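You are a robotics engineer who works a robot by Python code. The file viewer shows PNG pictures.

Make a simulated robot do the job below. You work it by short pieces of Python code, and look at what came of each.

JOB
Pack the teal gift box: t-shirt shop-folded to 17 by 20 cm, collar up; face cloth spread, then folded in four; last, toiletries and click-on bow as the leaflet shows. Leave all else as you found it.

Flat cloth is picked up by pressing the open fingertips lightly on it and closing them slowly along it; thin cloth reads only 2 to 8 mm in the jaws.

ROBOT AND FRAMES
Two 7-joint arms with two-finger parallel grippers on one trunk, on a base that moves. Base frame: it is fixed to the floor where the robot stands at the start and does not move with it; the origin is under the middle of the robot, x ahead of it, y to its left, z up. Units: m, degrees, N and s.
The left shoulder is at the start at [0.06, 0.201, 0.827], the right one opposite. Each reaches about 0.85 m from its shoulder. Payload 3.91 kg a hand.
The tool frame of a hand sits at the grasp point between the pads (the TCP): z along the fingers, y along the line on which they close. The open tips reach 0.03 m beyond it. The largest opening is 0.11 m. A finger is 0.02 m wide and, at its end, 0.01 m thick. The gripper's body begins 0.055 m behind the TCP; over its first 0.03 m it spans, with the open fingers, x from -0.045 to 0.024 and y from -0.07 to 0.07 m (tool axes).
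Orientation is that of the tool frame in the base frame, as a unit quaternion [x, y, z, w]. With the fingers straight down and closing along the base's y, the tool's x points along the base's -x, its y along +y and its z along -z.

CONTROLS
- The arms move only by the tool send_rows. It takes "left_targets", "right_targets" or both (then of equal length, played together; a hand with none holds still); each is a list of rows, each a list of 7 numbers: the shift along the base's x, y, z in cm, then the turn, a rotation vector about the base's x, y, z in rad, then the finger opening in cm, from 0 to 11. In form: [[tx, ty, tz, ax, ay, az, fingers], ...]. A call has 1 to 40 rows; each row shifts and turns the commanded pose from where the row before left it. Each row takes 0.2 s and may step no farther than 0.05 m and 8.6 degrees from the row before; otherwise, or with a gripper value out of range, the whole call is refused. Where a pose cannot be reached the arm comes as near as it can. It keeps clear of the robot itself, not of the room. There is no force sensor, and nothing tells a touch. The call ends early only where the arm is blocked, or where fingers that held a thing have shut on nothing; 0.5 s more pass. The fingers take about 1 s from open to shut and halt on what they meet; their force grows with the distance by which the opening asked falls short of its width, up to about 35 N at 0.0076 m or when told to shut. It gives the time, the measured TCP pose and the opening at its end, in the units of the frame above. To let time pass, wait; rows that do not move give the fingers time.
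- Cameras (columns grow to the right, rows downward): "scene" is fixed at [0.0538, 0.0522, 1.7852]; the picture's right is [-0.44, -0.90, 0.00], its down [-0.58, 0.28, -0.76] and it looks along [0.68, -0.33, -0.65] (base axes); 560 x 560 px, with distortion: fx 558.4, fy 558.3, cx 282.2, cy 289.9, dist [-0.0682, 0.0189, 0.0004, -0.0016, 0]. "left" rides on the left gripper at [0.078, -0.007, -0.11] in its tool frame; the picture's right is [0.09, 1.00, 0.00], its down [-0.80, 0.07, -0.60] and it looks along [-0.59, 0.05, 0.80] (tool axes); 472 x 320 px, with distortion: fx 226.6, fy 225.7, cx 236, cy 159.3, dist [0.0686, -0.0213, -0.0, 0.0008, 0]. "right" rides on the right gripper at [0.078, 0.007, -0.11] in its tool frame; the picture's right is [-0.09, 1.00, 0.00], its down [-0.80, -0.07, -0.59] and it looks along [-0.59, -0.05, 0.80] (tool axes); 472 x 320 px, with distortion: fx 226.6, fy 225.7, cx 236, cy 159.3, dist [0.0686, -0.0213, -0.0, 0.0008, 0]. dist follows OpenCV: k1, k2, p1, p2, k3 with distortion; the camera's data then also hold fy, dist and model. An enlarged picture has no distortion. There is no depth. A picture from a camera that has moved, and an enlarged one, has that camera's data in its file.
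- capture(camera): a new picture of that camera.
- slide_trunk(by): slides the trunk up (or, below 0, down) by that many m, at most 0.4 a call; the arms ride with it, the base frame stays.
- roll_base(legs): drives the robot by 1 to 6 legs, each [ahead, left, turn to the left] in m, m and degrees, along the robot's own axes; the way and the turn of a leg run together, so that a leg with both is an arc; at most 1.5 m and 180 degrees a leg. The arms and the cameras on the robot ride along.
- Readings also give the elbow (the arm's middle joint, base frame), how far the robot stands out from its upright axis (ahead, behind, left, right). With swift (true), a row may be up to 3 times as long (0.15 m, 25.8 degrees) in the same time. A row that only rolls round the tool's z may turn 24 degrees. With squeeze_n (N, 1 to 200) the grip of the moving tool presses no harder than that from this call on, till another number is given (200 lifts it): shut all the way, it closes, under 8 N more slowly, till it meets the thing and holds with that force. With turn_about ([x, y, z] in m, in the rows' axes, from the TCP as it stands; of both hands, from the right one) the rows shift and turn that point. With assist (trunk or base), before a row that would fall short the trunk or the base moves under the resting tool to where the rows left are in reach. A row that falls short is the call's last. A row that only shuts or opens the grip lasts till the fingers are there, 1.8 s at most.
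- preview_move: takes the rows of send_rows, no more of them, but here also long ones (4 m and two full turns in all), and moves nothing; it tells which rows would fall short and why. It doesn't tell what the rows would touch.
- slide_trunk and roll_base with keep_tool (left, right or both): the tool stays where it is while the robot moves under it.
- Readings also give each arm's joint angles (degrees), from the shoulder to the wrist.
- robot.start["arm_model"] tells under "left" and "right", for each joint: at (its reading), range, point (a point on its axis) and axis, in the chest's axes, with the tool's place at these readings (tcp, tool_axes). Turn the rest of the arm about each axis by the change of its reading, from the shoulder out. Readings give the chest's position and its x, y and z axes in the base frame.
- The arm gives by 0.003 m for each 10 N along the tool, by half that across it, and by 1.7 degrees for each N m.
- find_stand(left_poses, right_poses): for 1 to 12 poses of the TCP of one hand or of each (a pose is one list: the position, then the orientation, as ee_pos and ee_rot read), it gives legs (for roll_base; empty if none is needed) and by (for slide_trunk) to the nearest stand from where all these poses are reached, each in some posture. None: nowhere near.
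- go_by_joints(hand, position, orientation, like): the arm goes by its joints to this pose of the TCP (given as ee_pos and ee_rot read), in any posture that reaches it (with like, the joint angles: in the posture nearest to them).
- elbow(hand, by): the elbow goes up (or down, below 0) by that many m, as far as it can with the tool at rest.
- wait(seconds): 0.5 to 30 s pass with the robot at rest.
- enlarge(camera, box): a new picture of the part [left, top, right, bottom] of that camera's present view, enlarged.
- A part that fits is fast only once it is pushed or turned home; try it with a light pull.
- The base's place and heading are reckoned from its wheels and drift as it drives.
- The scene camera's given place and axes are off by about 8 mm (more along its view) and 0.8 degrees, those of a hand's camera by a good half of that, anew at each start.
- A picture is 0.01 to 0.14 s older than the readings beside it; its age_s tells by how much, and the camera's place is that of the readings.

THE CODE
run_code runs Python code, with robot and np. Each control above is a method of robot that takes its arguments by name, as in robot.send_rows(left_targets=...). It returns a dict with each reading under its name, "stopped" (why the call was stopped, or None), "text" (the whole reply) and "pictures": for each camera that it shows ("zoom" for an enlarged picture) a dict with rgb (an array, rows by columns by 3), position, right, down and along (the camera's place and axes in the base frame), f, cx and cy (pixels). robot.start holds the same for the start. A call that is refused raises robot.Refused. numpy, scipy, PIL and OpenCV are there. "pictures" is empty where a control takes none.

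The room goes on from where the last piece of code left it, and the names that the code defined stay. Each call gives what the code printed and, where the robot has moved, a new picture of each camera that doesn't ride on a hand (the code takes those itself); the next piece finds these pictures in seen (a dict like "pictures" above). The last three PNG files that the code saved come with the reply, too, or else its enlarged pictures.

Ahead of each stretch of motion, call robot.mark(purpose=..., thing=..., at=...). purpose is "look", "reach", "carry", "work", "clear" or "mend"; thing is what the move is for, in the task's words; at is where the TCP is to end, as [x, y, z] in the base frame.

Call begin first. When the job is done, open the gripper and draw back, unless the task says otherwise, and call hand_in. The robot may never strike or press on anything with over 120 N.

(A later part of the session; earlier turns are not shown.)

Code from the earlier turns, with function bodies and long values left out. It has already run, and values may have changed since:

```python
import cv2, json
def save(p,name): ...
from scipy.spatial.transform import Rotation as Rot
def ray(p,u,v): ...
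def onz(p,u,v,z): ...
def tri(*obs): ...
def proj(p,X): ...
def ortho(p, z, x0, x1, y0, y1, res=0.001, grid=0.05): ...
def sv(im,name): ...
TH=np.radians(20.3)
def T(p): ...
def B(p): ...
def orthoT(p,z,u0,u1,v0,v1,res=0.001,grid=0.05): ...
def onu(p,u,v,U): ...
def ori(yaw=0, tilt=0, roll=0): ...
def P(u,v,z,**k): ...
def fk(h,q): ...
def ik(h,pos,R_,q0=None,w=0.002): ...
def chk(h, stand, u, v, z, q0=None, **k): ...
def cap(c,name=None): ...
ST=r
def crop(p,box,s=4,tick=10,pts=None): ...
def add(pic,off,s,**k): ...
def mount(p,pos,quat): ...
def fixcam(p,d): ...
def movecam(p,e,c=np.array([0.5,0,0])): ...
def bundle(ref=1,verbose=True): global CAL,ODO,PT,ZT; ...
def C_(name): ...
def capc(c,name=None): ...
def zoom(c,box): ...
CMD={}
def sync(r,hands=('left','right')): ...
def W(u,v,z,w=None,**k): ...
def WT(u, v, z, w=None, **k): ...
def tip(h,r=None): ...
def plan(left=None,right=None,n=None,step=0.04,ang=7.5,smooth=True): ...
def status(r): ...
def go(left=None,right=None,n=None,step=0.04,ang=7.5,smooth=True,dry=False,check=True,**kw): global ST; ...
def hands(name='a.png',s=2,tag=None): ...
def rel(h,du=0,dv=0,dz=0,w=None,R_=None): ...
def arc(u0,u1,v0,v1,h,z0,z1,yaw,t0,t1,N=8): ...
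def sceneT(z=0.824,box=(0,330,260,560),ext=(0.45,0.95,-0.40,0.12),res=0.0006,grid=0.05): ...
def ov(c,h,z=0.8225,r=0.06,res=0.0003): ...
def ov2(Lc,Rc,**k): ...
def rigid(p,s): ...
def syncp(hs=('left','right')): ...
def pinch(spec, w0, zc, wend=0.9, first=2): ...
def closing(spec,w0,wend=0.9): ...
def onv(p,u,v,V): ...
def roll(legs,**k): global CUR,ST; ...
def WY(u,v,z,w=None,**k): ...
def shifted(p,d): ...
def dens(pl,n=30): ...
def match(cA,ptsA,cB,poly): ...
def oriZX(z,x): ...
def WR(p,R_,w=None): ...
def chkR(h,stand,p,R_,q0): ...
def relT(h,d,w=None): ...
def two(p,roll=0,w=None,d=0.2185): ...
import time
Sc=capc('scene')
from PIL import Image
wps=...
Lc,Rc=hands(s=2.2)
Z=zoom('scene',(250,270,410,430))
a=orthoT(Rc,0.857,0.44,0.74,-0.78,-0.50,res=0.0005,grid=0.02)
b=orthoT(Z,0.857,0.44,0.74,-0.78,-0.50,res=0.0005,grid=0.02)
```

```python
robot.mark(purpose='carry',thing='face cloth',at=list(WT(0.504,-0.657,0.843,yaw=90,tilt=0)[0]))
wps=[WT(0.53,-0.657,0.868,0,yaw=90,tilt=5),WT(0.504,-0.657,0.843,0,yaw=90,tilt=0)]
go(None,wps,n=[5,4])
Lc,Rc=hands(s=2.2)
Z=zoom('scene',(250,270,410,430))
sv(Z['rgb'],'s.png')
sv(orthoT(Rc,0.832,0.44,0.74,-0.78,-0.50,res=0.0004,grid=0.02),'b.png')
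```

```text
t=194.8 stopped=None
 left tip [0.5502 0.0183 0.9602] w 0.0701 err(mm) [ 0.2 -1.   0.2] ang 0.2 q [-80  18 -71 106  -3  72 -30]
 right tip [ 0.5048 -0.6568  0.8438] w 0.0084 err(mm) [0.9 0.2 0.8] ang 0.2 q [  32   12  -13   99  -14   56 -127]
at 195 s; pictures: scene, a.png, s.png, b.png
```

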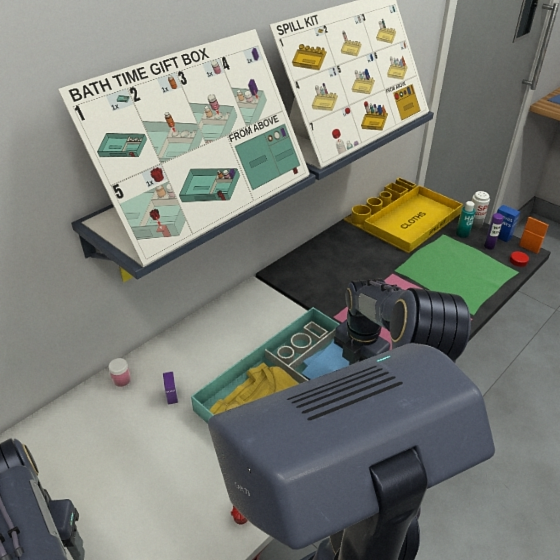

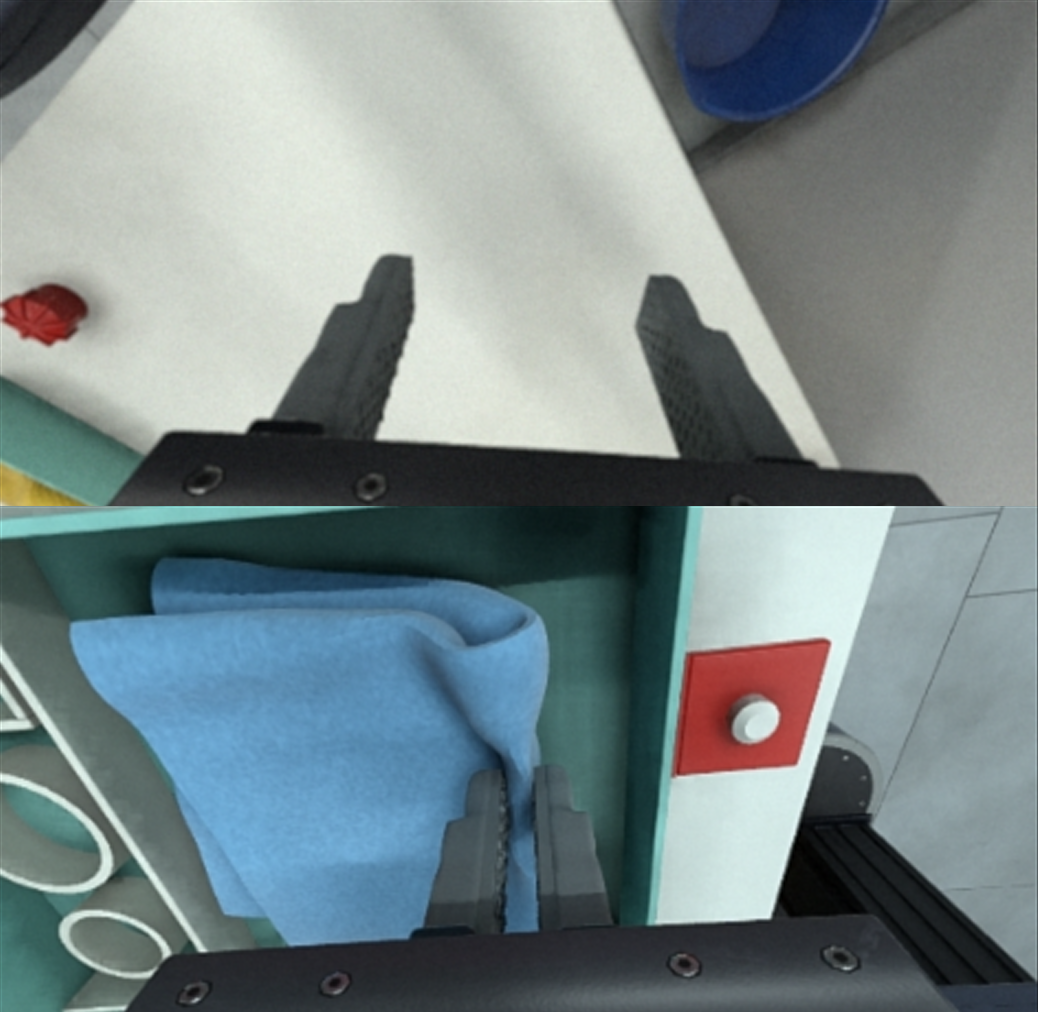

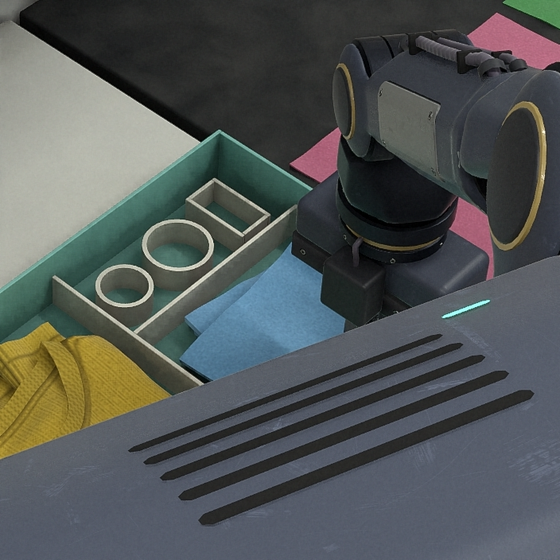

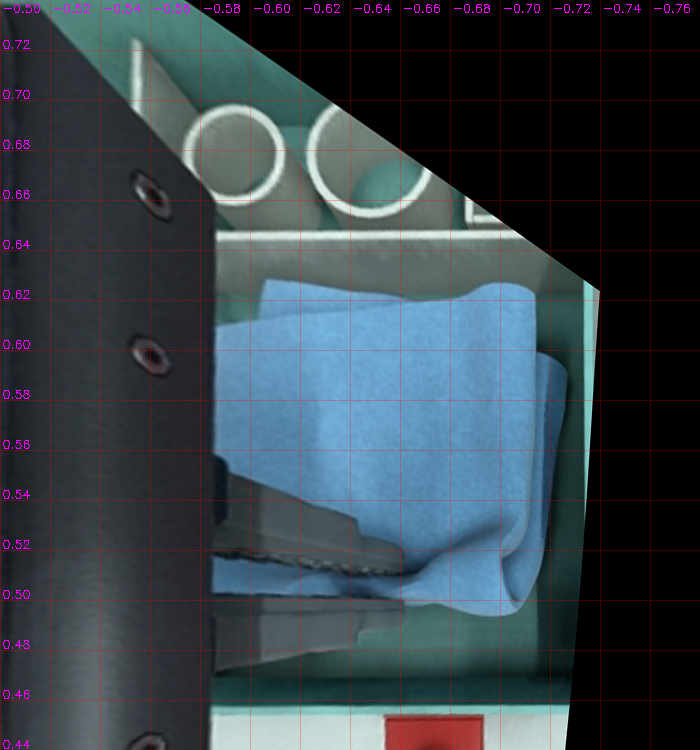

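```python
R1=Rc; Z1=Z
robot.mark(purpose='clear',thing='face cloth',at=list(WT(0.55,-0.655,0.96,yaw=80,tilt=5)[0]))
wps=[WT(0.504,-0.657,0.843,2.4,yaw=90),WT(0.504,-0.657,0.843,2.4,yaw=90),WT(0.503,-0.657,0.862,2.4,yaw=90),WT(0.503,-0.657,0.885,2.6,yaw=90),WT(0.52,-0.657,0.925,4,yaw=87,tilt=2),WT(0.55,-0.655,0.96,5,yaw=80,tilt=5)]
go(None,wps,n=[1,2,2,1,2,2],smooth=False)
Lc,Rc=hands(s=2.2)
Z=zoom('scene',(250,270,410,430))
sv(Z['rgb'],'s.png')
sv(orthoT(Rc,0.832,0.42,0.74,-0.78,-0.50,res=0.0004,grid=0.02),'b.png')
```

```text
t=202.3 stopped=None
 left tip [0.5501 0.0184 0.9602] w 0.0701 err(mm) [ 0.1 -1.   0.2] ang 0.2 q [-80  18 -71 106  -3  72 -30]
 right tip [ 0.5507 -0.6548  0.9606] w 0.0504 err(mm) [0.8 0.2 0.6] ang 0.1 q [  26    7  -10   84  -12   73 -115]
at 202 s; pictures: scene, a.png, s.png, b.png
```

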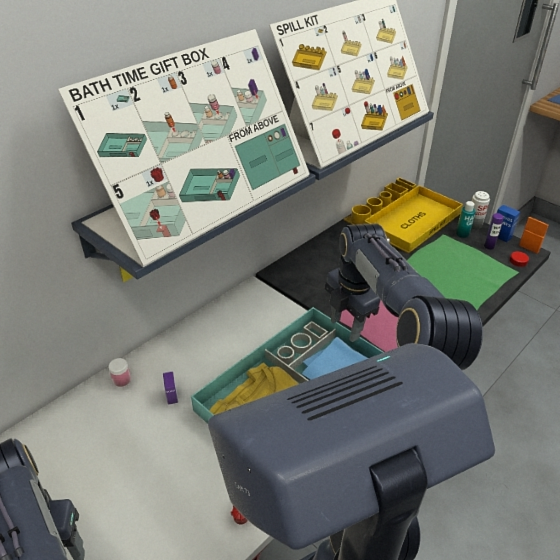

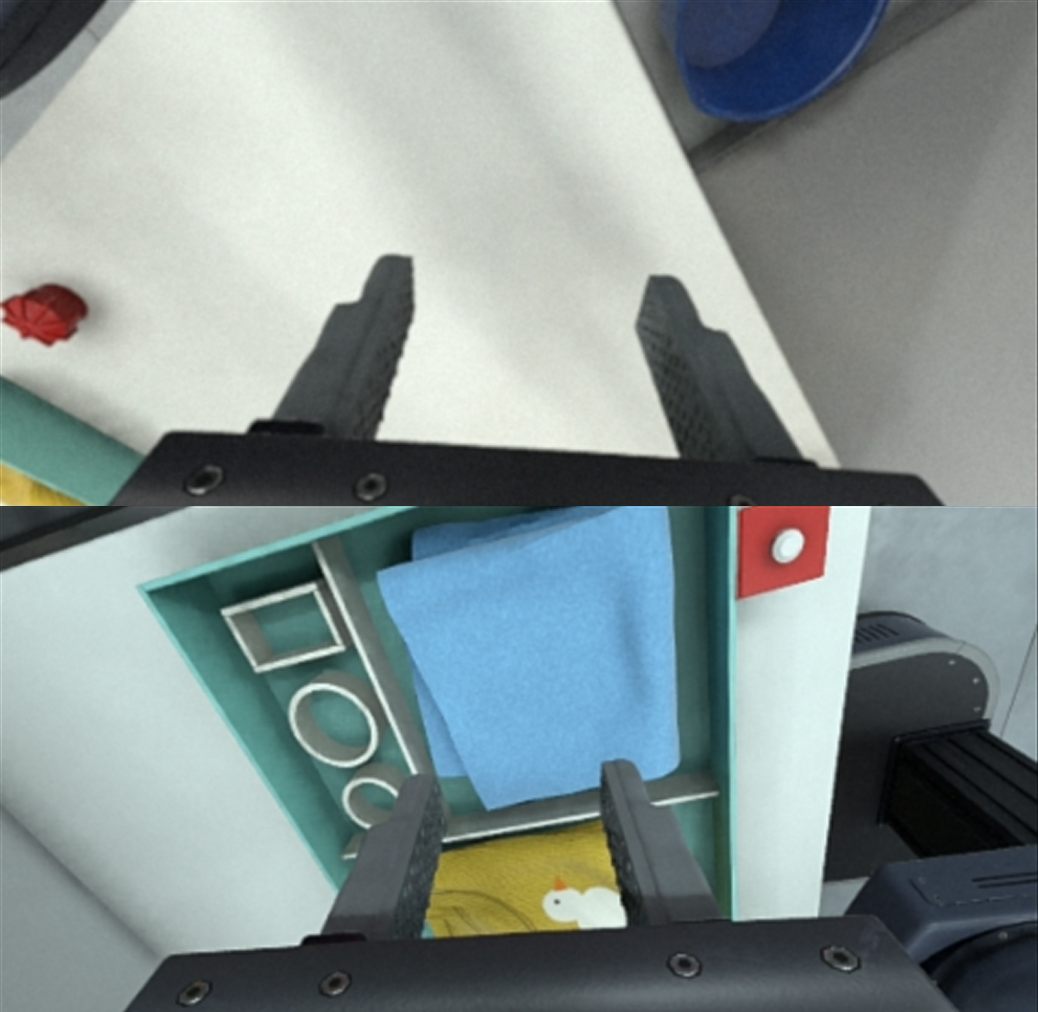

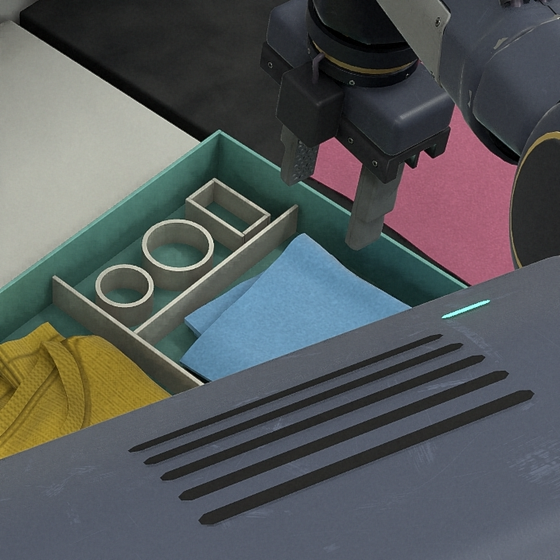

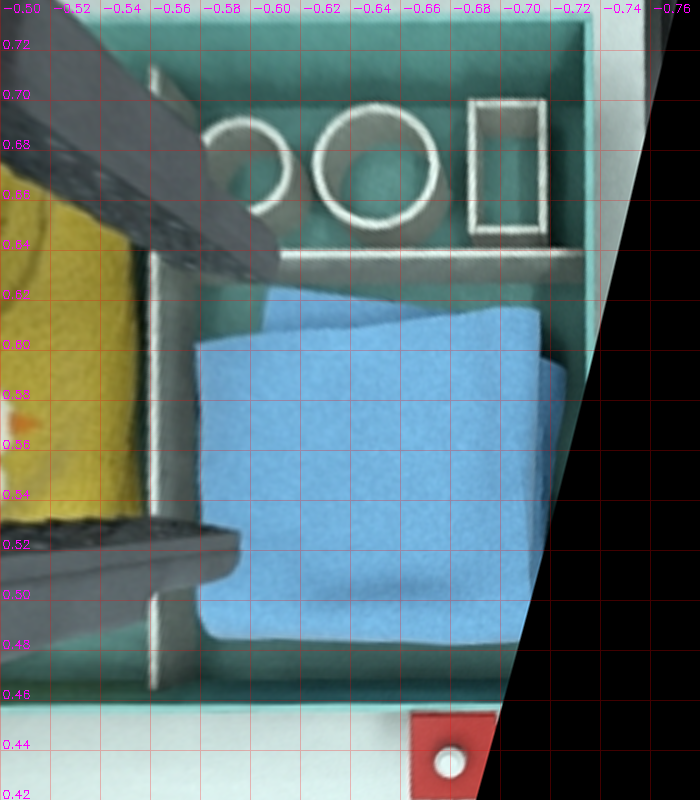

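```python
R2=Rc; Z2=Z
Zr=zoom('right',(150,0,330,180)); sv(Zr['rgb'],'a.png'); print(Zr['rgb'].shape)
Zs=zoom('scene',(285,320,375,410)); sv(Zs['rgb'],'s.png'); print(Zs['rgb'].shape)
print(PT)
```

```text
(319, 472, 3)
(560, 560, 3)
{'A': array([ 0.59670128, -0.12019312,  0.82181692]), 'Bc': array([ 0.8755924 , -0.01573918,  0.82183488]), 'C': array([0.51508069, 0.09419847, 0.82189397]), 'D': array([0.4874497 , 0.06879594, 0.8223275 ]), 'E': array([0.41089405, 0.12610054, 0.82190961]), 'F': array([0.55059883, 0.28635021, 0.82178408]), 'G': array([0.64440686, 0.32044703, 0.82181787]), 'H': array([0.79478653, 0.19954537, 0.82188115]), 'I': array([0.83622477, 0.19880084, 0.82199511]), 'J': array([0.85469982, 0.29146485, 0.82190774]), 'K': array([ 0.56038825, -0.17343647,  0.8693417 ]), 'Kb': array([ 0.56039578, -0.17347611,  0.81978341]), 'Lb': array([ 0.78542372, -0.09059715,  0.82005595]), 'Lk': array([ 0.78526488, -0.09025365,  0.86911152]), 'M': array([ 0.69065362, -0.52422787,  0.86914141]), 'N': array([ 0.91712706, -0.44029207,  0.86913105]), 'bow': array([ 0.52314374, -0.09006202,  0.84145083]), 'db': array([ 0.85483193, -0.28762264,  0.85105265]), 'df': array([ 0.63760102, -0.36767069,  0.8563106 ]), 'peg': array([ 0.65694085, -0.48339917,  0.87823484]), 'r1': array([ 0.8345136 , -0.32837659,  0.84329971])}
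at 202 s; pictures: a.png, s.png
```

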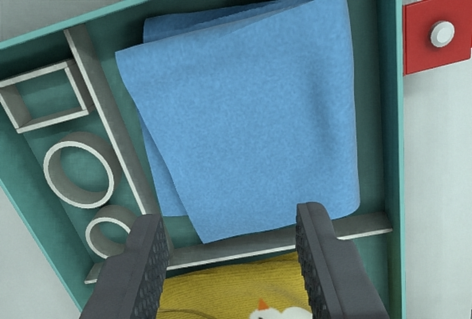

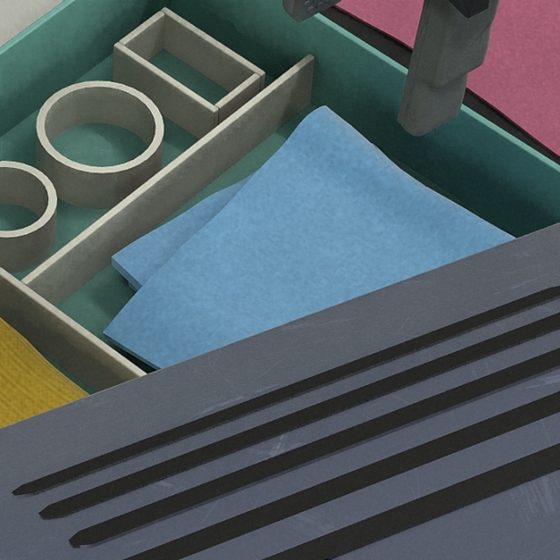

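```python
np.set_printoptions(precision=4,suppress=True)
for nm,a,b in [('TL',(203,243),(103,333)),('TR',(115.5,52),(325,106)),('BL',(162,215),(111,257)),
               ('slot far-left',(19,132),(114,46)),('slot near-left',(86,113),(219,109)),('slot near-right',(70,60),(265,74)),('div T',(170,262),(22,281))]:
    X,e=tri((Zr,*a),(Zs,*b)); print(nm,T(X),e)
for z in (0.835,0.845):
    print(z,[T(onz(Zr,*p,z)) for p in [(360,200),(345,215),(350,20),(143,22)]])
```

```text
TL [ 0.6015 -0.58    0.836 ] [0.0004, 0.0004]
TR [ 0.6119 -0.7156  0.8444] [0.0013, 0.0013]
BL [ 0.6245 -0.6091  0.8352] [0.0004, 0.0004]
slot far-left [ 0.6959 -0.6882  0.8376] [0.0007, 0.0007]
slot near-left [ 0.6437 -0.6893  0.8406] [0.0003, 0.0003]
slot near-right [ 0.6431 -0.718   0.8374] [0.0017, 0.0017]
div T [ 0.6319 -0.5721  0.8435] [0.0027, 0.0027]
0.835 [array([ 0.4845, -0.5908,  0.835 ]), array([ 0.4954, -0.5813,  0.835 ]), array([ 0.4827, -0.6985,  0.835 ]), array([ 0.5926, -0.7253,  0.835 ])]
0.845 [array([ 0.4858, -0.5961,  0.845 ]), array([ 0.4963, -0.587 ,  0.845 ]), array([ 0.4841, -0.6998,  0.845 ]), array([ 0.5898, -0.7255,  0.845 ])]
at 202 s; pictures: none, as the robot has not moved
```

```python
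ims=[orthoT(c,0.843,0.63,0.71,-0.735,-0.565,res=0.00018,grid=0.01) for c in (Zr,R1,Z2)]
sv(np.vstack(ims),'a.png')
st=(0.179,-0.150,0.957)
print(ST['text'][-1500:])
for t in (35,40,45,50):
    for yw in (0,):
        pass
```

```text
time_s: 202.3
left_ee_pos: [0.5096, 0.208, 0.9902]
left_ee_rot: [0.172, 0.985, 0.001, -0.001]
left_width: 0.0701
left_joint angles: [-79.6, 17.8, -71.2, 105.7, -3.3, 71.5, -30.4]
left_elbow: [0.217, 0.153, 1.294]
right_ee_pos: [0.7413, -0.424, 0.9905]
right_ee_rot: [0.767, -0.64, 0.021, -0.037]
right_width: 0.0504
right_joint angles: [26.3, 7.2, -10.4, 84.1, -12.2, 73.0, -115.2]
right_elbow: [0.428, -0.356, 1.266]
right joints allow a turn about the tool's z of: [290.0, -60.0]
trunk travel left (down, up): [-0.401, 0.189]
robot x, y, heading: [0.2199, -0.0784, 20.5]
stands out: [0.43, 0.29, 0.29, 0.61]
chest position: [0.2207, -0.0775, 0.957]
chest axes: [[0.9365, 0.3507, -0.0012], [-0.3507, 0.9365, 0.0008], [0.0014, -0.0003, 1.0]]
at 202 s; pictures: a.png
```

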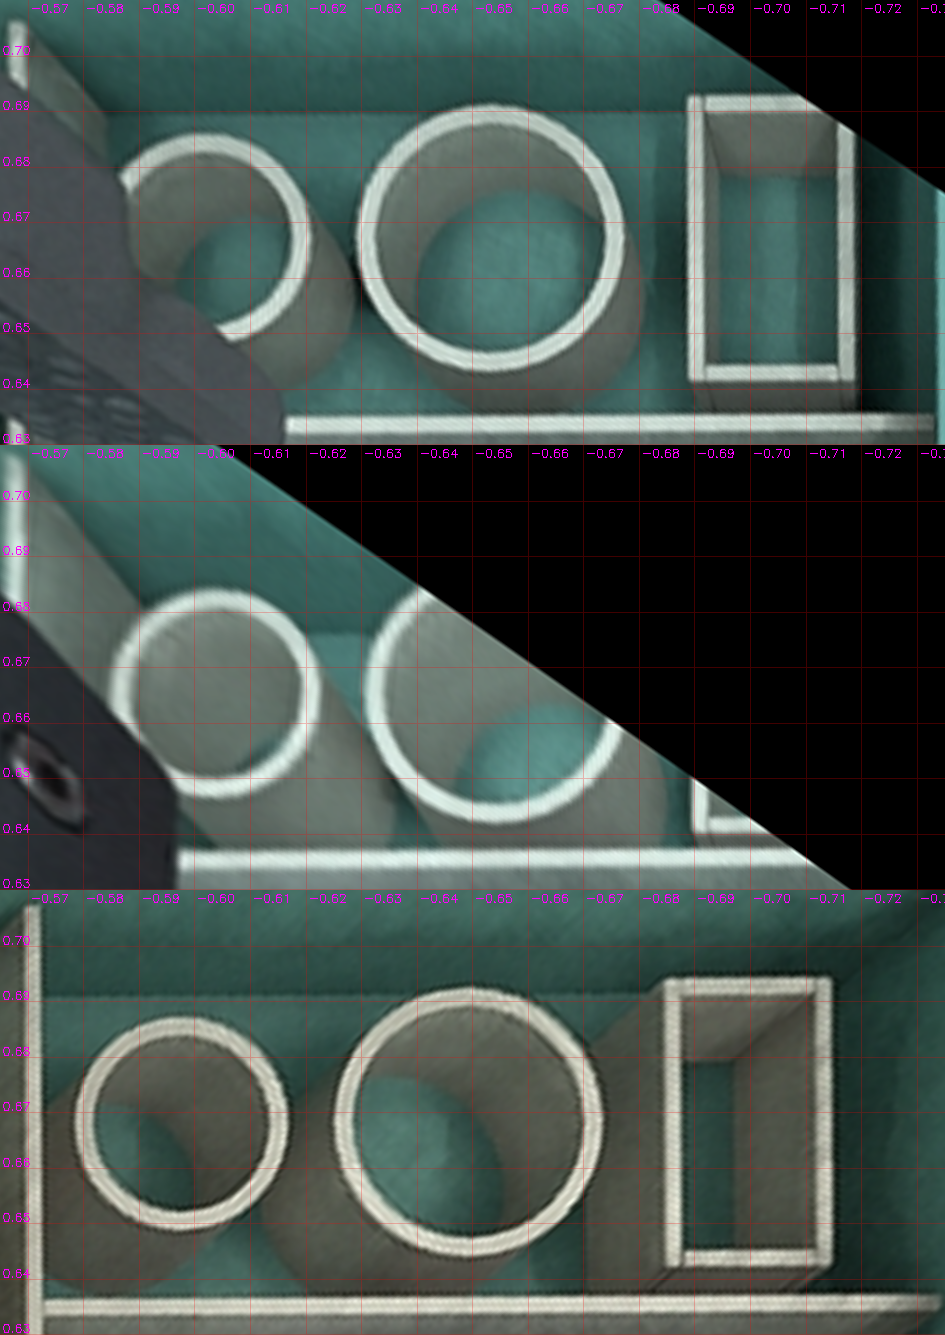

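```python
def oriA(az,tilt=0,spin=0):
    return Rot.from_euler('z',TH)*Rot.from_euler('z',az,degrees=True)*Rot.from_euler('y',-tilt,degrees=True)*Rot.from_euler('z',spin,degrees=True)*Rot.from_quat([0,1,0,0])
qR=np.array(ST['right_joint angles']); qL=np.array(ST['left_joint angles'])
print(fk('right',qR)[2]+np.array(st))
for t in (30,35,40,45,50):
    print('tilt',t); chkR('right',st,(0.893,0.065,0.853),oriA(32,t),qR)
for t in (15,20,25,30):
    print('tilt',t); chkR('left',st,(0.89,0.06,0.853),oriA(0,t),qL)
for t in (15,20,25,30):
    print('tilt',t); chkR('right',st,(0.892,-0.297,0.845),oriA(5,t),qR)
for t in (20,30,45):
    print('tilt',t); chkR('right',st,(0.675,-0.602,0.858),oriA(-20,t),qR)
for t in (30,40,50):
    print('tilt',t); chkR('left',st,(0.675,-0.602,0.858),oriA(-55,t),qL)
```

```text
[[ 0.238  -0.2957  0.8062]
 [ 0.2377 -0.3507  0.9575]
 [ 0.249  -0.3905  1.0501]
 [ 0.2753 -0.4831  1.2662]
 [ 0.3554 -0.5384  1.2441]
 [ 0.5256 -0.6558  1.1968]
 [ 0.5317 -0.6559  1.1271]]
tilt 30
right (0.893, 0.065, 0.853) err 1.2cm 1deg [-34  91  -9   3  -8  65   1] elbow [ 0.52 -0.17  1.02] wrist [ 0.78 -0.01  1.05]
tilt 35
right (0.893, 0.065, 0.853) err 0.0cm 0deg [-34  88 -11  11  -7  57   1] elbow [ 0.52 -0.18  1.03] wrist [ 0.78 -0.01  1.05]
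tilt 40
right (0.893, 0.065, 0.853) err 0.0cm 0deg [-37  81 -18  29   1  42   0] elbow [ 0.5  -0.18  1.08] wrist [ 0.76 -0.02  1.03]
tilt 45
right (0.893, 0.065, 0.853) err 0.0cm 0deg [-40  78 -24  39  10  31  -4] elbow [ 0.49 -0.17  1.1 ] wrist [ 0.75 -0.02  1.02]
tilt 50
right (0.893, 0.065, 0.853) err 0.0cm 0deg [-43  77 -29  46  21  21 -11] elbow [ 0.48 -0.17  1.11] wrist [ 0.74 -0.03  1.  ]
tilt 15
left (0.89, 0.06, 0.853) err 0.0cm 0deg [-19  65 -50  43  27  66 -11] elbow [0.53 0.01 1.13] wrist [0.83 0.06 1.08]
tilt 20
left (0.89, 0.06, 0.853) err 0.0cm 0deg [-23  62 -50  52  28  57 -13] elbow [ 0.51 -0.    1.15] wrist [0.81 0.06 1.07]
tilt 25
left (0.89, 0.06, 0.853) err 0.0cm 0deg [-25  59 -50  60  29  48 -16] elbow [ 0.5  -0.    1.16] wrist [0.79 0.06 1.07]
tilt 30
left (0.89, 0.06, 0.853) err 0.0cm 0deg [-27  57 -49  66  31  39 -19] elbow [ 0.49 -0.    1.17] wrist [0.77 0.06 1.06]
tilt 15
right (0.892, -0.297, 0.845) err 0.0cm 0deg [-16  63 -22  42  -1  64   0] elbow [ 0.53 -0.33  1.13] wrist [ 0.83 -0.3   1.07]
tilt 20
right (0.892, -0.297, 0.845) err 0.0cm 0deg [-18  59 -25  51   2  54  -1] elbow [ 0.51 -0.32  1.15] wrist [ 0.81 -0.3   1.07]
tilt 25
right (0.892, -0.297, 0.845) err 0.0cm 0deg [-21  57 -29  59   6  45  -4] elbow [ 0.5  -0.32  1.17] wrist [ 0.79 -0.31  1.06]
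tilt 30
right (0.892, -0.297, 0.845) err 0.0cm 0deg [-24  55 -34  66  12  36  -8] elbow [ 0.49 -0.31  1.18] wrist [ 0.77 -0.31  1.05]
tilt 20
right (0.675, -0.602, 0.858) err 0.0cm 0deg [ -5  24 -40  94   3  37 -14] elbow [ 0.37 -0.45  1.25] wrist [ 0.6  -0.57  1.08]
tilt 30
right (0.675, -0.602, 0.858) err 0.0cm 0deg [-11  22 -48 104  15  22 -26] elbow [ 0.36 -0.43  1.26] wrist [ 0.56 -0.56  1.06]
tilt 45
right (0.675, -0.602, 0.858) err 0.0cm 0deg [ 24  14  -6 115  40  -5 -59] elbow [ 0.31 -0.5   1.25] wrist [ 0.52 -0.55  1.02]
tilt 30
left (0.675, -0.602, 0.858) err 2.0cm 2deg [-57  97 -40   3  28  65   1] elbow [ 0.42 -0.23  1.01] wrist [ 0.59 -0.48  1.05]
tilt 40
left (0.675, -0.602, 0.858) err 0.0cm 0deg [-62  92 -37  19  29  48  -4] elbow [ 0.4  -0.23  1.05] wrist [ 0.59 -0.48  1.04]
tilt 50
left (0.675, -0.602, 0.858) err 0.0cm 0deg [-66  85 -30  41  30  25 -13] elbow [ 0.38 -0.23  1.09] wrist [ 0.57 -0.45  1.01]
at 202 s; pictures: none, as the robot has not moved
```

```python
syncp()
RB=oriA(32,42)
zb=(Rot.from_euler('z',-TH)*RB).apply([0,0,1]); print(zb)
pre=np.array([0.892,0.065,0.858])-0.075*zb; print(pre)
Rw=[WR((0.66,-0.40,0.99),oriA(50,22),5.5),WR((0.78,-0.08,0.965),oriA(34,39),6),WR(pre,RB,6)]
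Lw=[WT(0.49,0.13,0.975,7,yaw=-30),WT(0.47,0.17,0.98,7,yaw=-25),WT(0.47,0.17,0.98,7,yaw=-25)]
go(Lw,Rw,n=[8,9,4],dry=True)
```

```text
[ 0.5675  0.3546 -0.7431]
[0.8494 0.0384 0.9137]
21 rows; every row is in reach
at 202 s; pictures: scene
```

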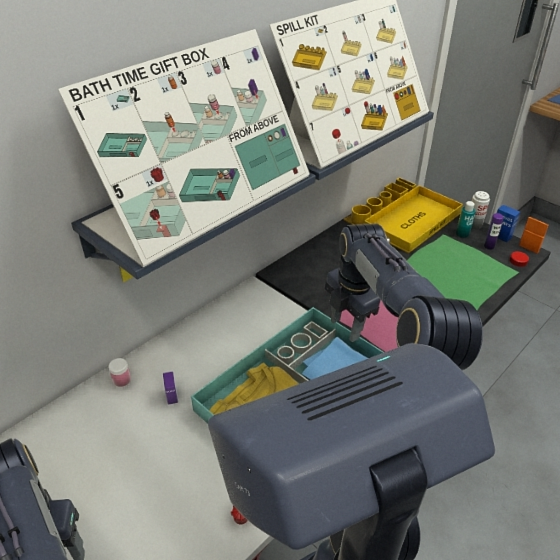

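```python
robot.mark(purpose='reach',thing='orange bottle (toiletries)',at=list(WR(pre,RB)[0]))
go(Lw,Rw,n=[8,9,4])
Rb1=capc('right'); Zb1=zoom('right',(170,30,290,150))
Sb1=zoom('scene',(0,380,140,520))
sv(np.vstack([crop(Rb1,(0,0,472,320),2),cv2.resize(Zb1['rgb'],(944,638),interpolation=cv2.INTER_CUBIC)]),'a.png'); sv(Sb1['rgb'],'s.png')
```

```text
t=207.5 stopped=None
 left tip [0.4701 0.172  0.9799] w 0.0701 err(mm) [ 0.1  2.  -0.1] ang 0.2 q [-72 -29 -51 112 -40  96   0]
 right tip [0.8492 0.0373 0.9136] w 0.0594 err(mm) [-0.1 -1.2 -0.1] ang 0.2 q [-36  62  -4  54 -21  34  12]
at 208 s; pictures: scene, a.png, s.png
```

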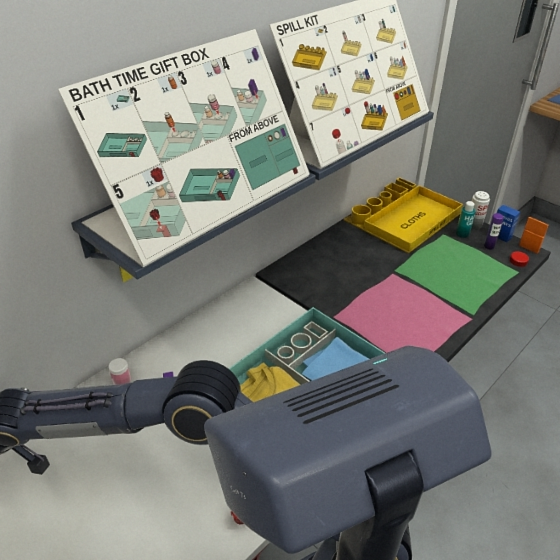

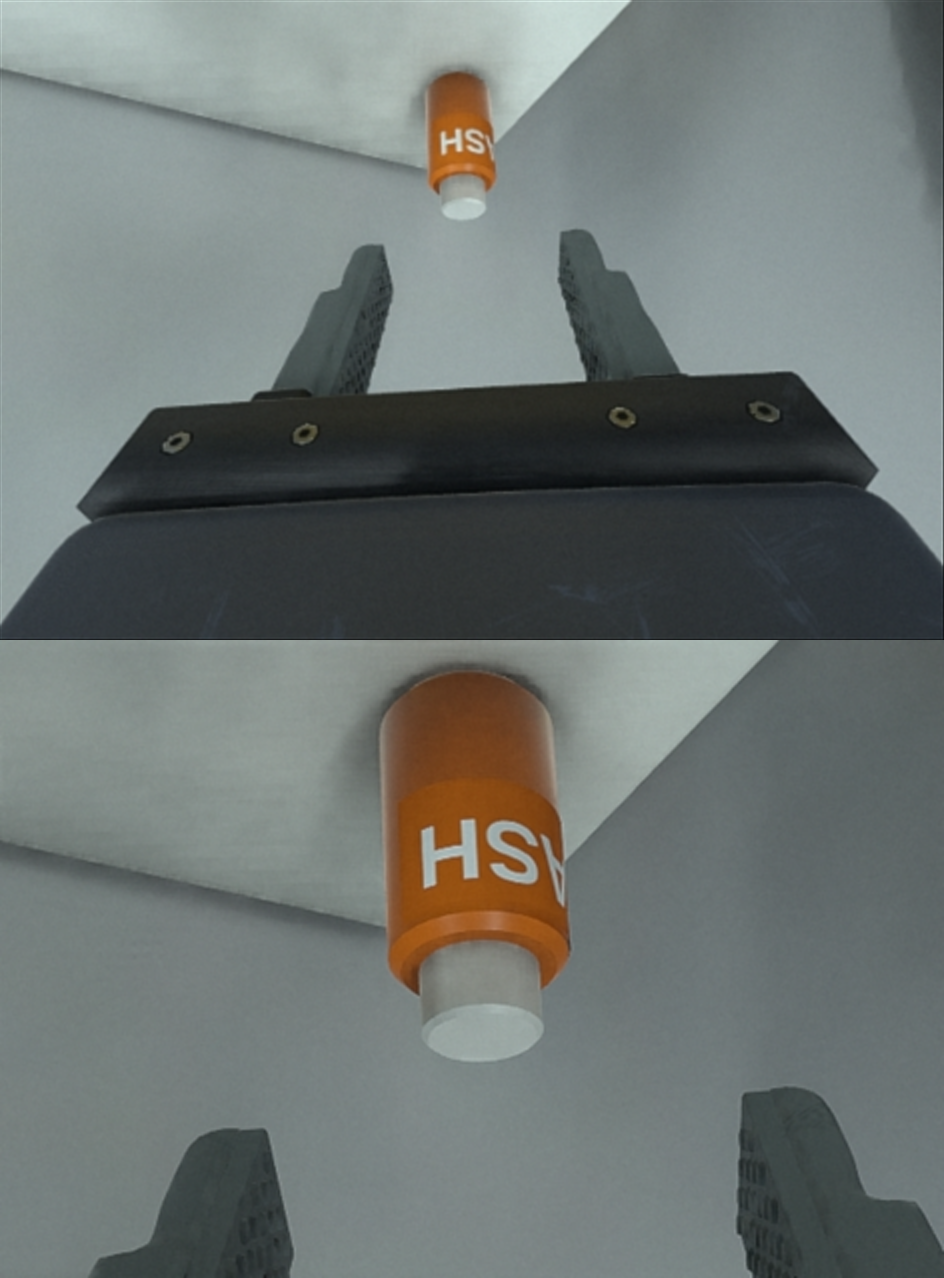

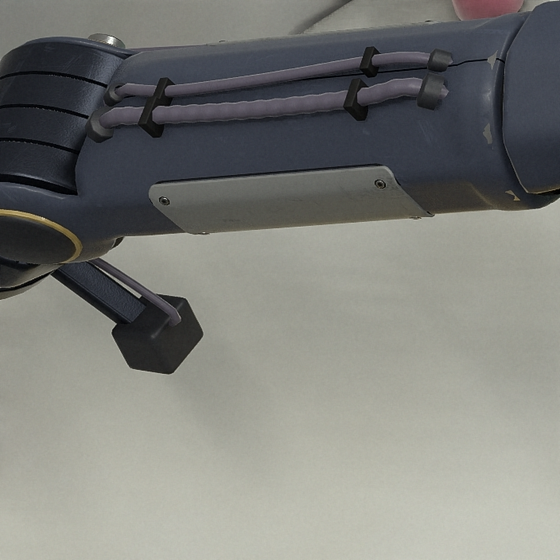

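```python
from scipy.optimize import least_squares
def fitcyl(cam,sides,pts,x0):
    # sides: silhouette pixels; pts: (px,py,z) on the mantle at known height
    def res(x):
        c=B([x[0],x[1],0])[:2];r_=[]
        for p in sides:
            o,d=ray(cam,*p);d2=d[:2]/np.linalg.norm(d[:2]);w=c-o[:2]
            r_.append(abs(d2[0]*w[1]-d2[1]*w[0])-x[2])
        for p in pts:
            r_.append(np.linalg.norm(onz(cam,*p)[:2]-c)-x[2])
        return np.array(r_)*1000
    s=least_squares(res,x0,x_scale=0.001);return s.x,s.fun
def hgt(cam,px,py,c,r=0):
    o,d=ray(cam,px,py);cc=B([c[0],c[1],0])[:2];n=np.linalg.norm(d[:2]);t=((cc-o[:2])@d[:2]/n-r)/n
    return T(o+d*t)
def drawc(im,cam,c,r,z,s=2,col=(0,255,0)):
    a=np.linspace(0,2*np.pi,60);P=np.array([B([c[0]+r*np.cos(t),c[1]+r*np.sin(t),z]) for t in a])
    cv2.polylines(im,[np.round(((proj(cam,P)+0.5)*s-0.5)*16).astype(np.int32)],True,col,1,cv2.LINE_AA,4)
x,f=fitcyl(Zb1,[(190,45),(276.5,40),(194,155),(285,150)],[(233,15.5,0.8205)],[0.885,0.06,0.015]);print(x,f)
print('cap top',hgt(Zb1,241.5,196.5,x),'shoulder',hgt(Zb1,238,135,x,x[2]),'label',hgt(Zb1,236,69,x,x[2]))
im=cv2.resize(Zb1['rgb'],None,fx=2,fy=2,interpolation=cv2.INTER_CUBIC)
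drawc(im,Zb1,x,x[2],0.8205);drawc(im,Zb1,x,x[2],hgt(Zb1,238,135,x,x[2])[2]);sv(im,'a.png');print(T(Zb1['position']))
```

```text
[0.8806 0.0531 0.0151] [-0.1454  0.0139  0.1455 -0.0138 -0.0002]
cap top [0.8807 0.0529 0.8765] shoulder [0.8675 0.0455 0.8632] label [0.8672 0.046  0.8401]
[ 0.7182 -0.0394  0.9658]
at 208 s; pictures: a.png
```

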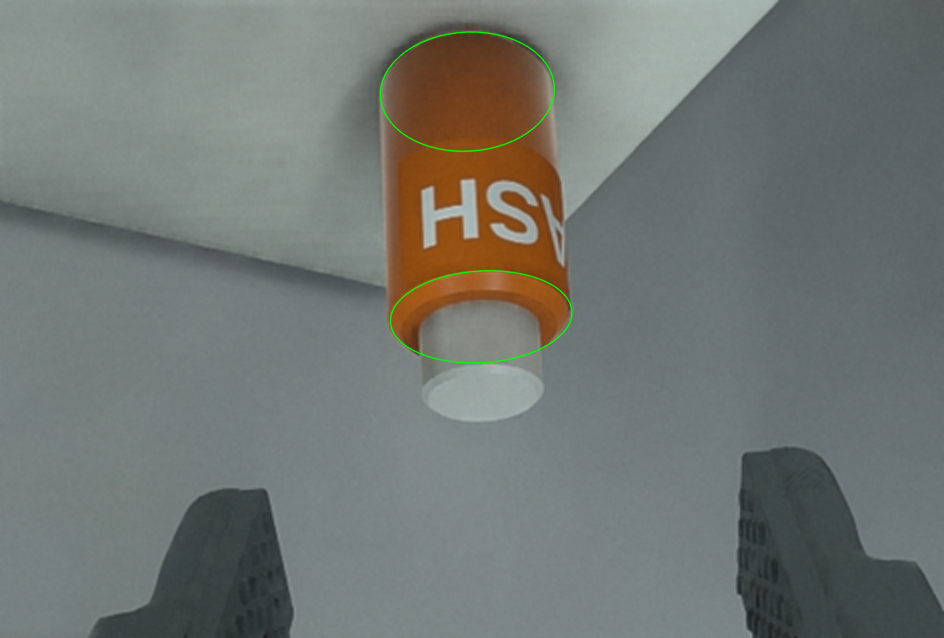

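```python
e32=np.array([np.cos(np.radians(32)),np.sin(np.radians(32)),0])
g=np.array([0.8800,0.0528,0.853])+0.007*e32
robot.mark(purpose='reach',thing='orange bottle (toiletries)',at=list(WR(g,RB)[0]))
go(None,[WR(g-0.035*zb,RB,5.2),WR(g,RB,4.6)],n=[2,3])
Zb2=zoom('right',(170,50,290,170))
im=cv2.resize(Zb2['rgb'],None,fx=2,fy=2,interpolation=cv2.INTER_CUBIC)
drawc(im,Zb2,x,x[2],0.8205);drawc(im,Zb2,x,x[2],0.8632);drawc(im,Zb2,x,0.009,0.8765);sv(im,'a.png');print(T(Zb2['position']))
```

```text
t=209.0 stopped=None
 left tip [0.4701 0.172  0.9799] w 0.0701 err(mm) [ 0.1  2.  -0.1] ang 0.2 q [-72 -29 -51 112 -40  96   0]
 right tip [0.8859 0.0558 0.8525] w 0.0458 err(mm) [ 0.1 -0.8 -0.4] ang 0.4 q [-33  74  -3  41 -21  34   9]
[ 0.7549 -0.021   0.9046]
at 209 s; pictures: scene, a.png
```

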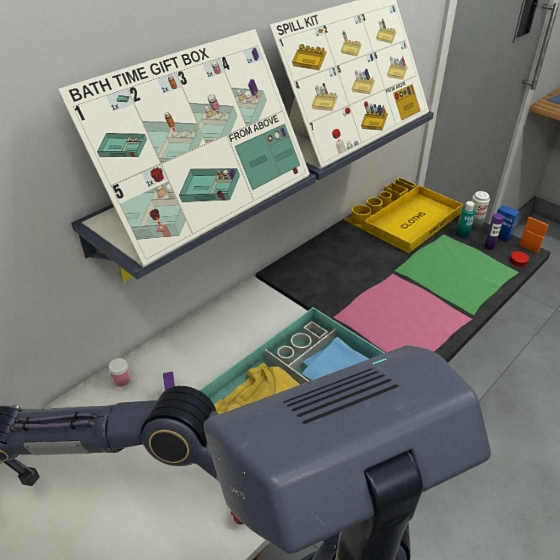

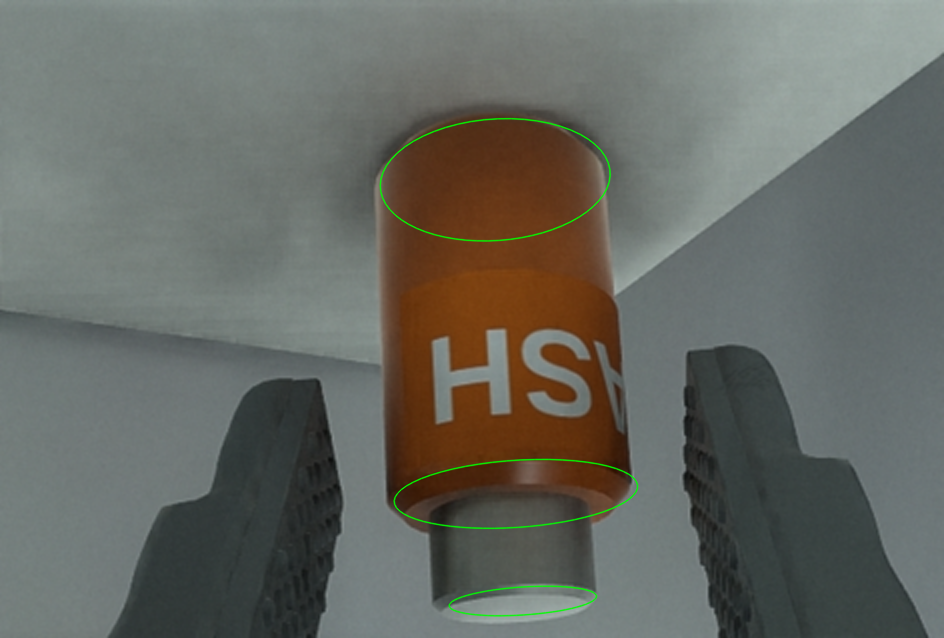

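```python
X,e=tri((Zb1,241.5,196.5),(Zb2,257,303));print(T(X),e)
X,e=tri((Zb1,238,135),(Zb2,255,230));print(T(X),e)
x2,f=fitcyl(Zb2,[(187.5,100),(304,95),(193,245),(316,235)],[(246,56,0.8205)],x);print(x2,f)
go(None,[rel('right',w=0),rel('right',w=0)],n=[1,1],squeeze_n=15)
Zb3=zoom('right',(170,50,290,170)); Gb=(np.array(ST['right_ee_pos']),Rot.from_quat(ST['right_ee_rot']))
im=cv2.resize(Zb3['rgb'],None,fx=2,fy=2,interpolation=cv2.INTER_CUBIC)
drawc(im,Zb3,x2,x2[2],0.8205);drawc(im,Zb3,x2,x2[2],0.8632);sv(im,'a.png')
```

```text
[0.8791 0.0515 0.8775] [0.0004, 0.0004]
[0.8674 0.0452 0.8633] [0.0002, 0.0002]
[0.8798 0.052  0.0152] [-0.0946  0.0215  0.0947 -0.0215 -0.0001]
t=210.7 stopped=None
 left tip [0.4702 0.1721 0.9799] w 0.0701 err(mm) [ 0.1  2.1 -0.1] ang 0.2 q [-72 -29 -51 112 -40  96   0]
 right tip [0.886  0.0557 0.8527] w 0.0288 err(mm) [ 0.1 -0.8 -0.3] ang 0.2 q [-33  74  -3  42 -21  34   9]
at 211 s; pictures: scene, a.png
```

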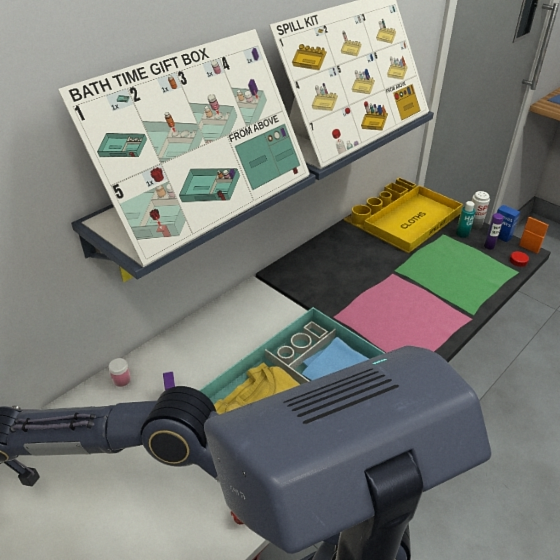

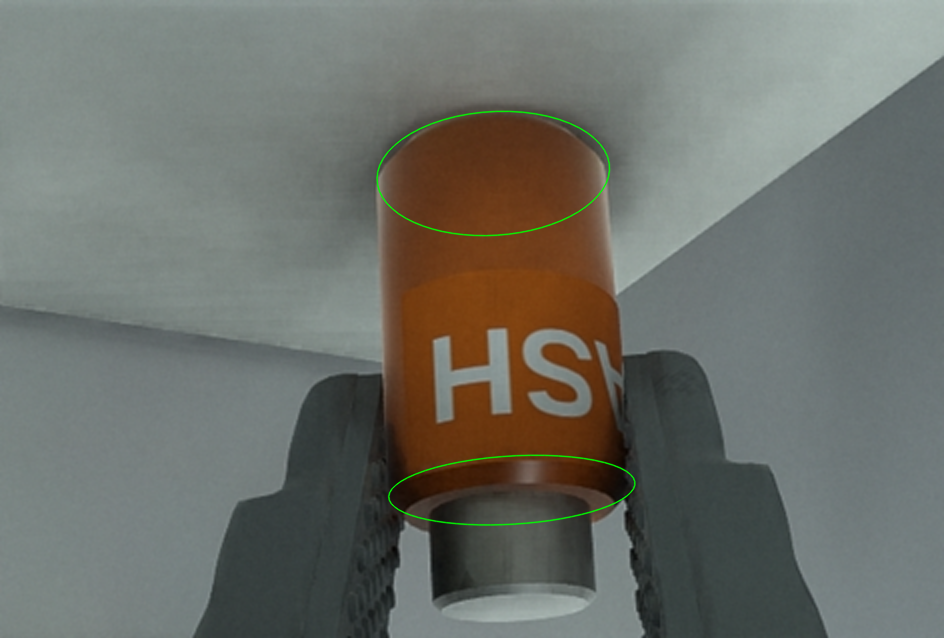

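```python
def eaz(a): return np.array([np.cos(np.radians(a)),np.sin(np.radians(a)),0])
AZ=25; RP=oriA(AZ,42)
ring1=np.array([0.668,-0.601,0])
hov=ring1+0.0076*eaz(AZ)+[0,0,0.851+0.0327]
chkR('right',st,hov,RP,np.array(ST['right_joint angles']))
wps=[WR(g+[-0.004,-0.003,0.03],RB,0),WR((0.83,-0.03,0.94),oriA(30,42),0),WR((0.71,-0.36,0.955),oriA(27,42),0),WR((hov[0],hov[1]+0.01,0.93),RP,0),WR(hov,RP,0)]
go(None,wps,n=[2,4,9,7,4],dry=True)
robot.mark(purpose='carry',thing='orange bottle (toiletries)',at=list(WR(hov,RP)[0]))
go(None,wps,n=[2,4,9,7,4])
Zb4=zoom('right',(170,30,290,150)); Sb4=zoom('scene',(250,300,340,390))
sv(cv2.resize(Zb4['rgb'],None,fx=2,fy=2,interpolation=cv2.INTER_CUBIC),'a.png');sv(cv2.resize(Sb4['rgb'],None,fx=2,fy=2,interpolation=cv2.INTER_CUBIC),'s.png')
```

```text
right [ 0.6749 -0.5978  0.8837] err 0.0cm 0deg [ 40  18  -2  94  37  45 -95] elbow [ 0.32 -0.52  1.24] wrist [ 0.53 -0.66  1.06]
26 rows; every row is in reach
t=212.8 stopped=stopped in row 9 (right hand): the held thing left the tool; the commanded pose is now the measured one
 left tip [0.4698 0.1715 0.9801] w 0.0701 err(mm) [-0.2  1.6  0.1] ang 0.2 q [-72 -29 -51 112 -40  96   0]
 right tip [ 0.7891 -0.1189  0.948 ] w 0.0225 err(mm) [114.9 477.5  64.3] ang 4.4 q [-30  36  -6  88 -22  25   8]
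time_s: 212.8
left_ee_pos: [0.3811, 0.3239, 1.0101]
left_ee_rot: [0.042, 0.999, -0.001, 0.001]
left_width: 0.0701
left_joint angles: [-72.1, -29.0, -51.1, 111.5, -40.3, 96.4, -0.4]
left_elbow: [0.071, 0.347, 1.18]
right_ee_pos: [0.7684, 0.1469, 0.9703]
right_ee_rot: [-0.392, 0.847, 0.151, 0.325]
right_width: 0.0225
right_joint angles: [-29.6, 35.6, -5.6, 87.6, -21.9, 24.6, 7.6]
right_elbow: [0.507, -0.188, 1.248]
right joints allow a turn about the tool's z of: [230.0, -210.0]
trunk travel left (down, up): [-0.4, 0.19]
robot x, y, heading: [0.2199, -0.0784, 20.5]
stands out: [0.63, 0.29, 0.53, 0.3]
chest position: [0.2203, -0.0764, 0.9561]
chest axes: [[0.9364, 0.3508, -0.0012], [-0.3508, 0.9364, -0.0005], [0.0009, 0.0009, 1.0]]
stopped in row 9 (right hand): the held thing left the tool; the commanded pose is now the measured one
at 214 s; pictures: scene, a.png, s.png
```

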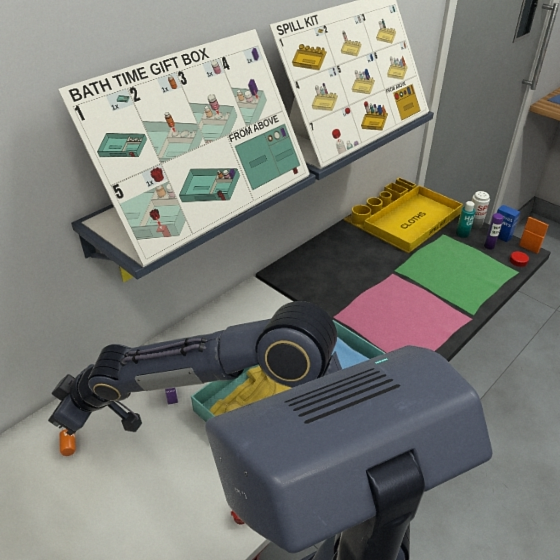

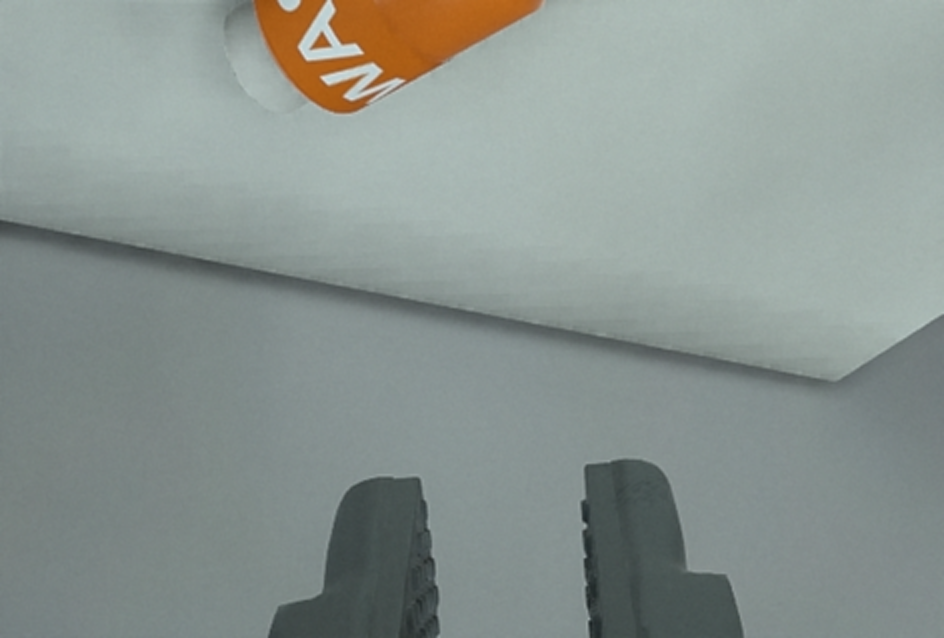

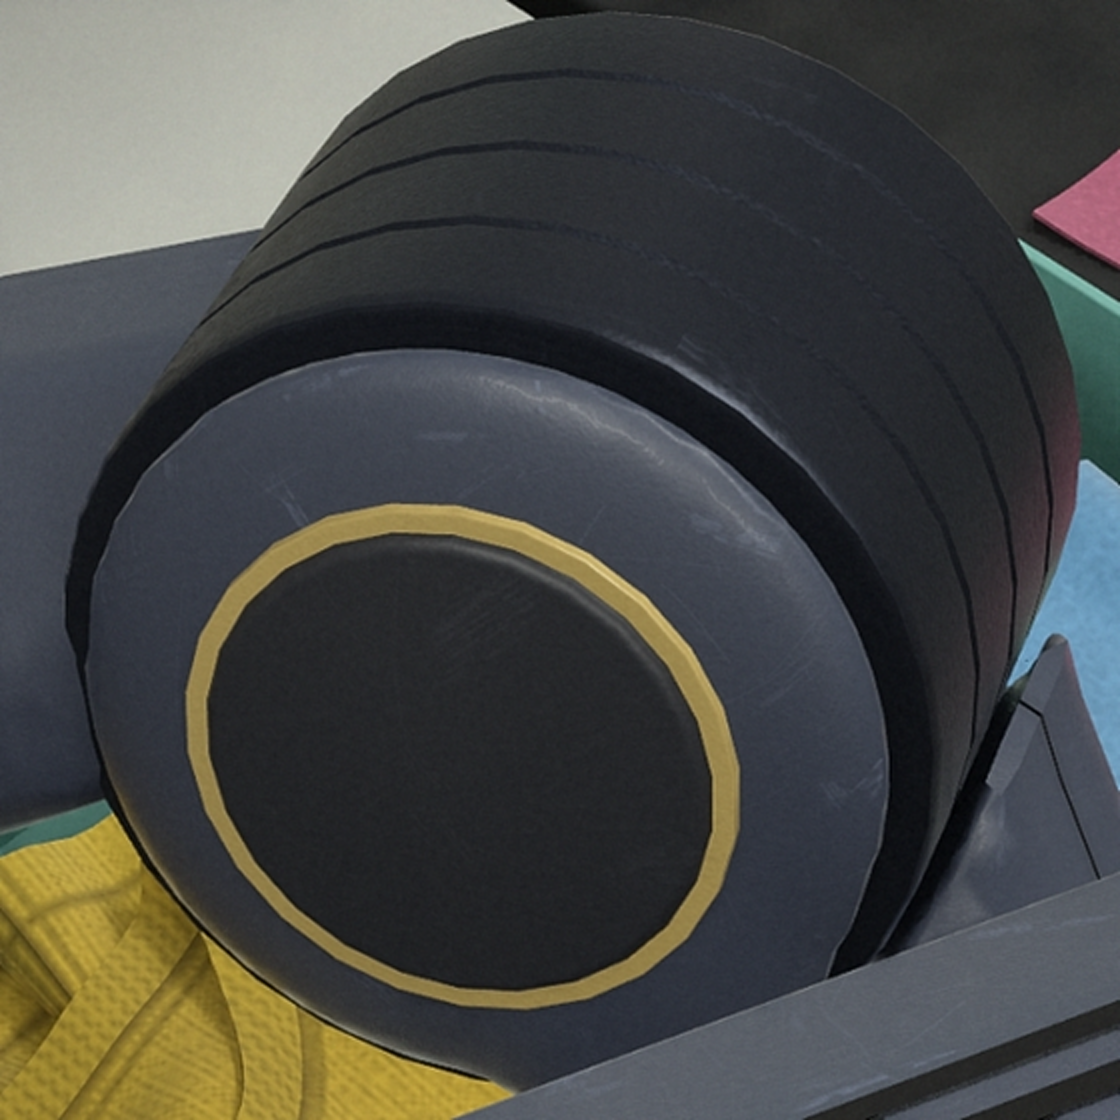

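```python
sync(ST); print(CMD['right'][2])
Rm=capc('right'); Sm=zoom('scene',(20,390,130,500)); 
sv(crop(Rm,(0,0,472,320),2),'a.png'); sv(cv2.resize(Sm['rgb'],None,fx=1.6,fy=1.6,interpolation=cv2.INTER_CUBIC),'s.png')
time.sleep(2)
Sm2=zoom('scene',(20,390,130,500)); print(np.abs(Sm2['rgb'].astype(int)-Sm['rgb']).max())
sv(np.hstack([orthoT(Sm2,0.835,0.74,0.95,-0.16,0.06,res=0.0004,grid=0.02),orthoT(Rm,0.835,0.74,0.95,-0.16,0.06,res=0.0004,grid=0.02)]),'b.png')
```

```text
0.0
11
at 214 s; pictures: a.png, s.png, b.png
```

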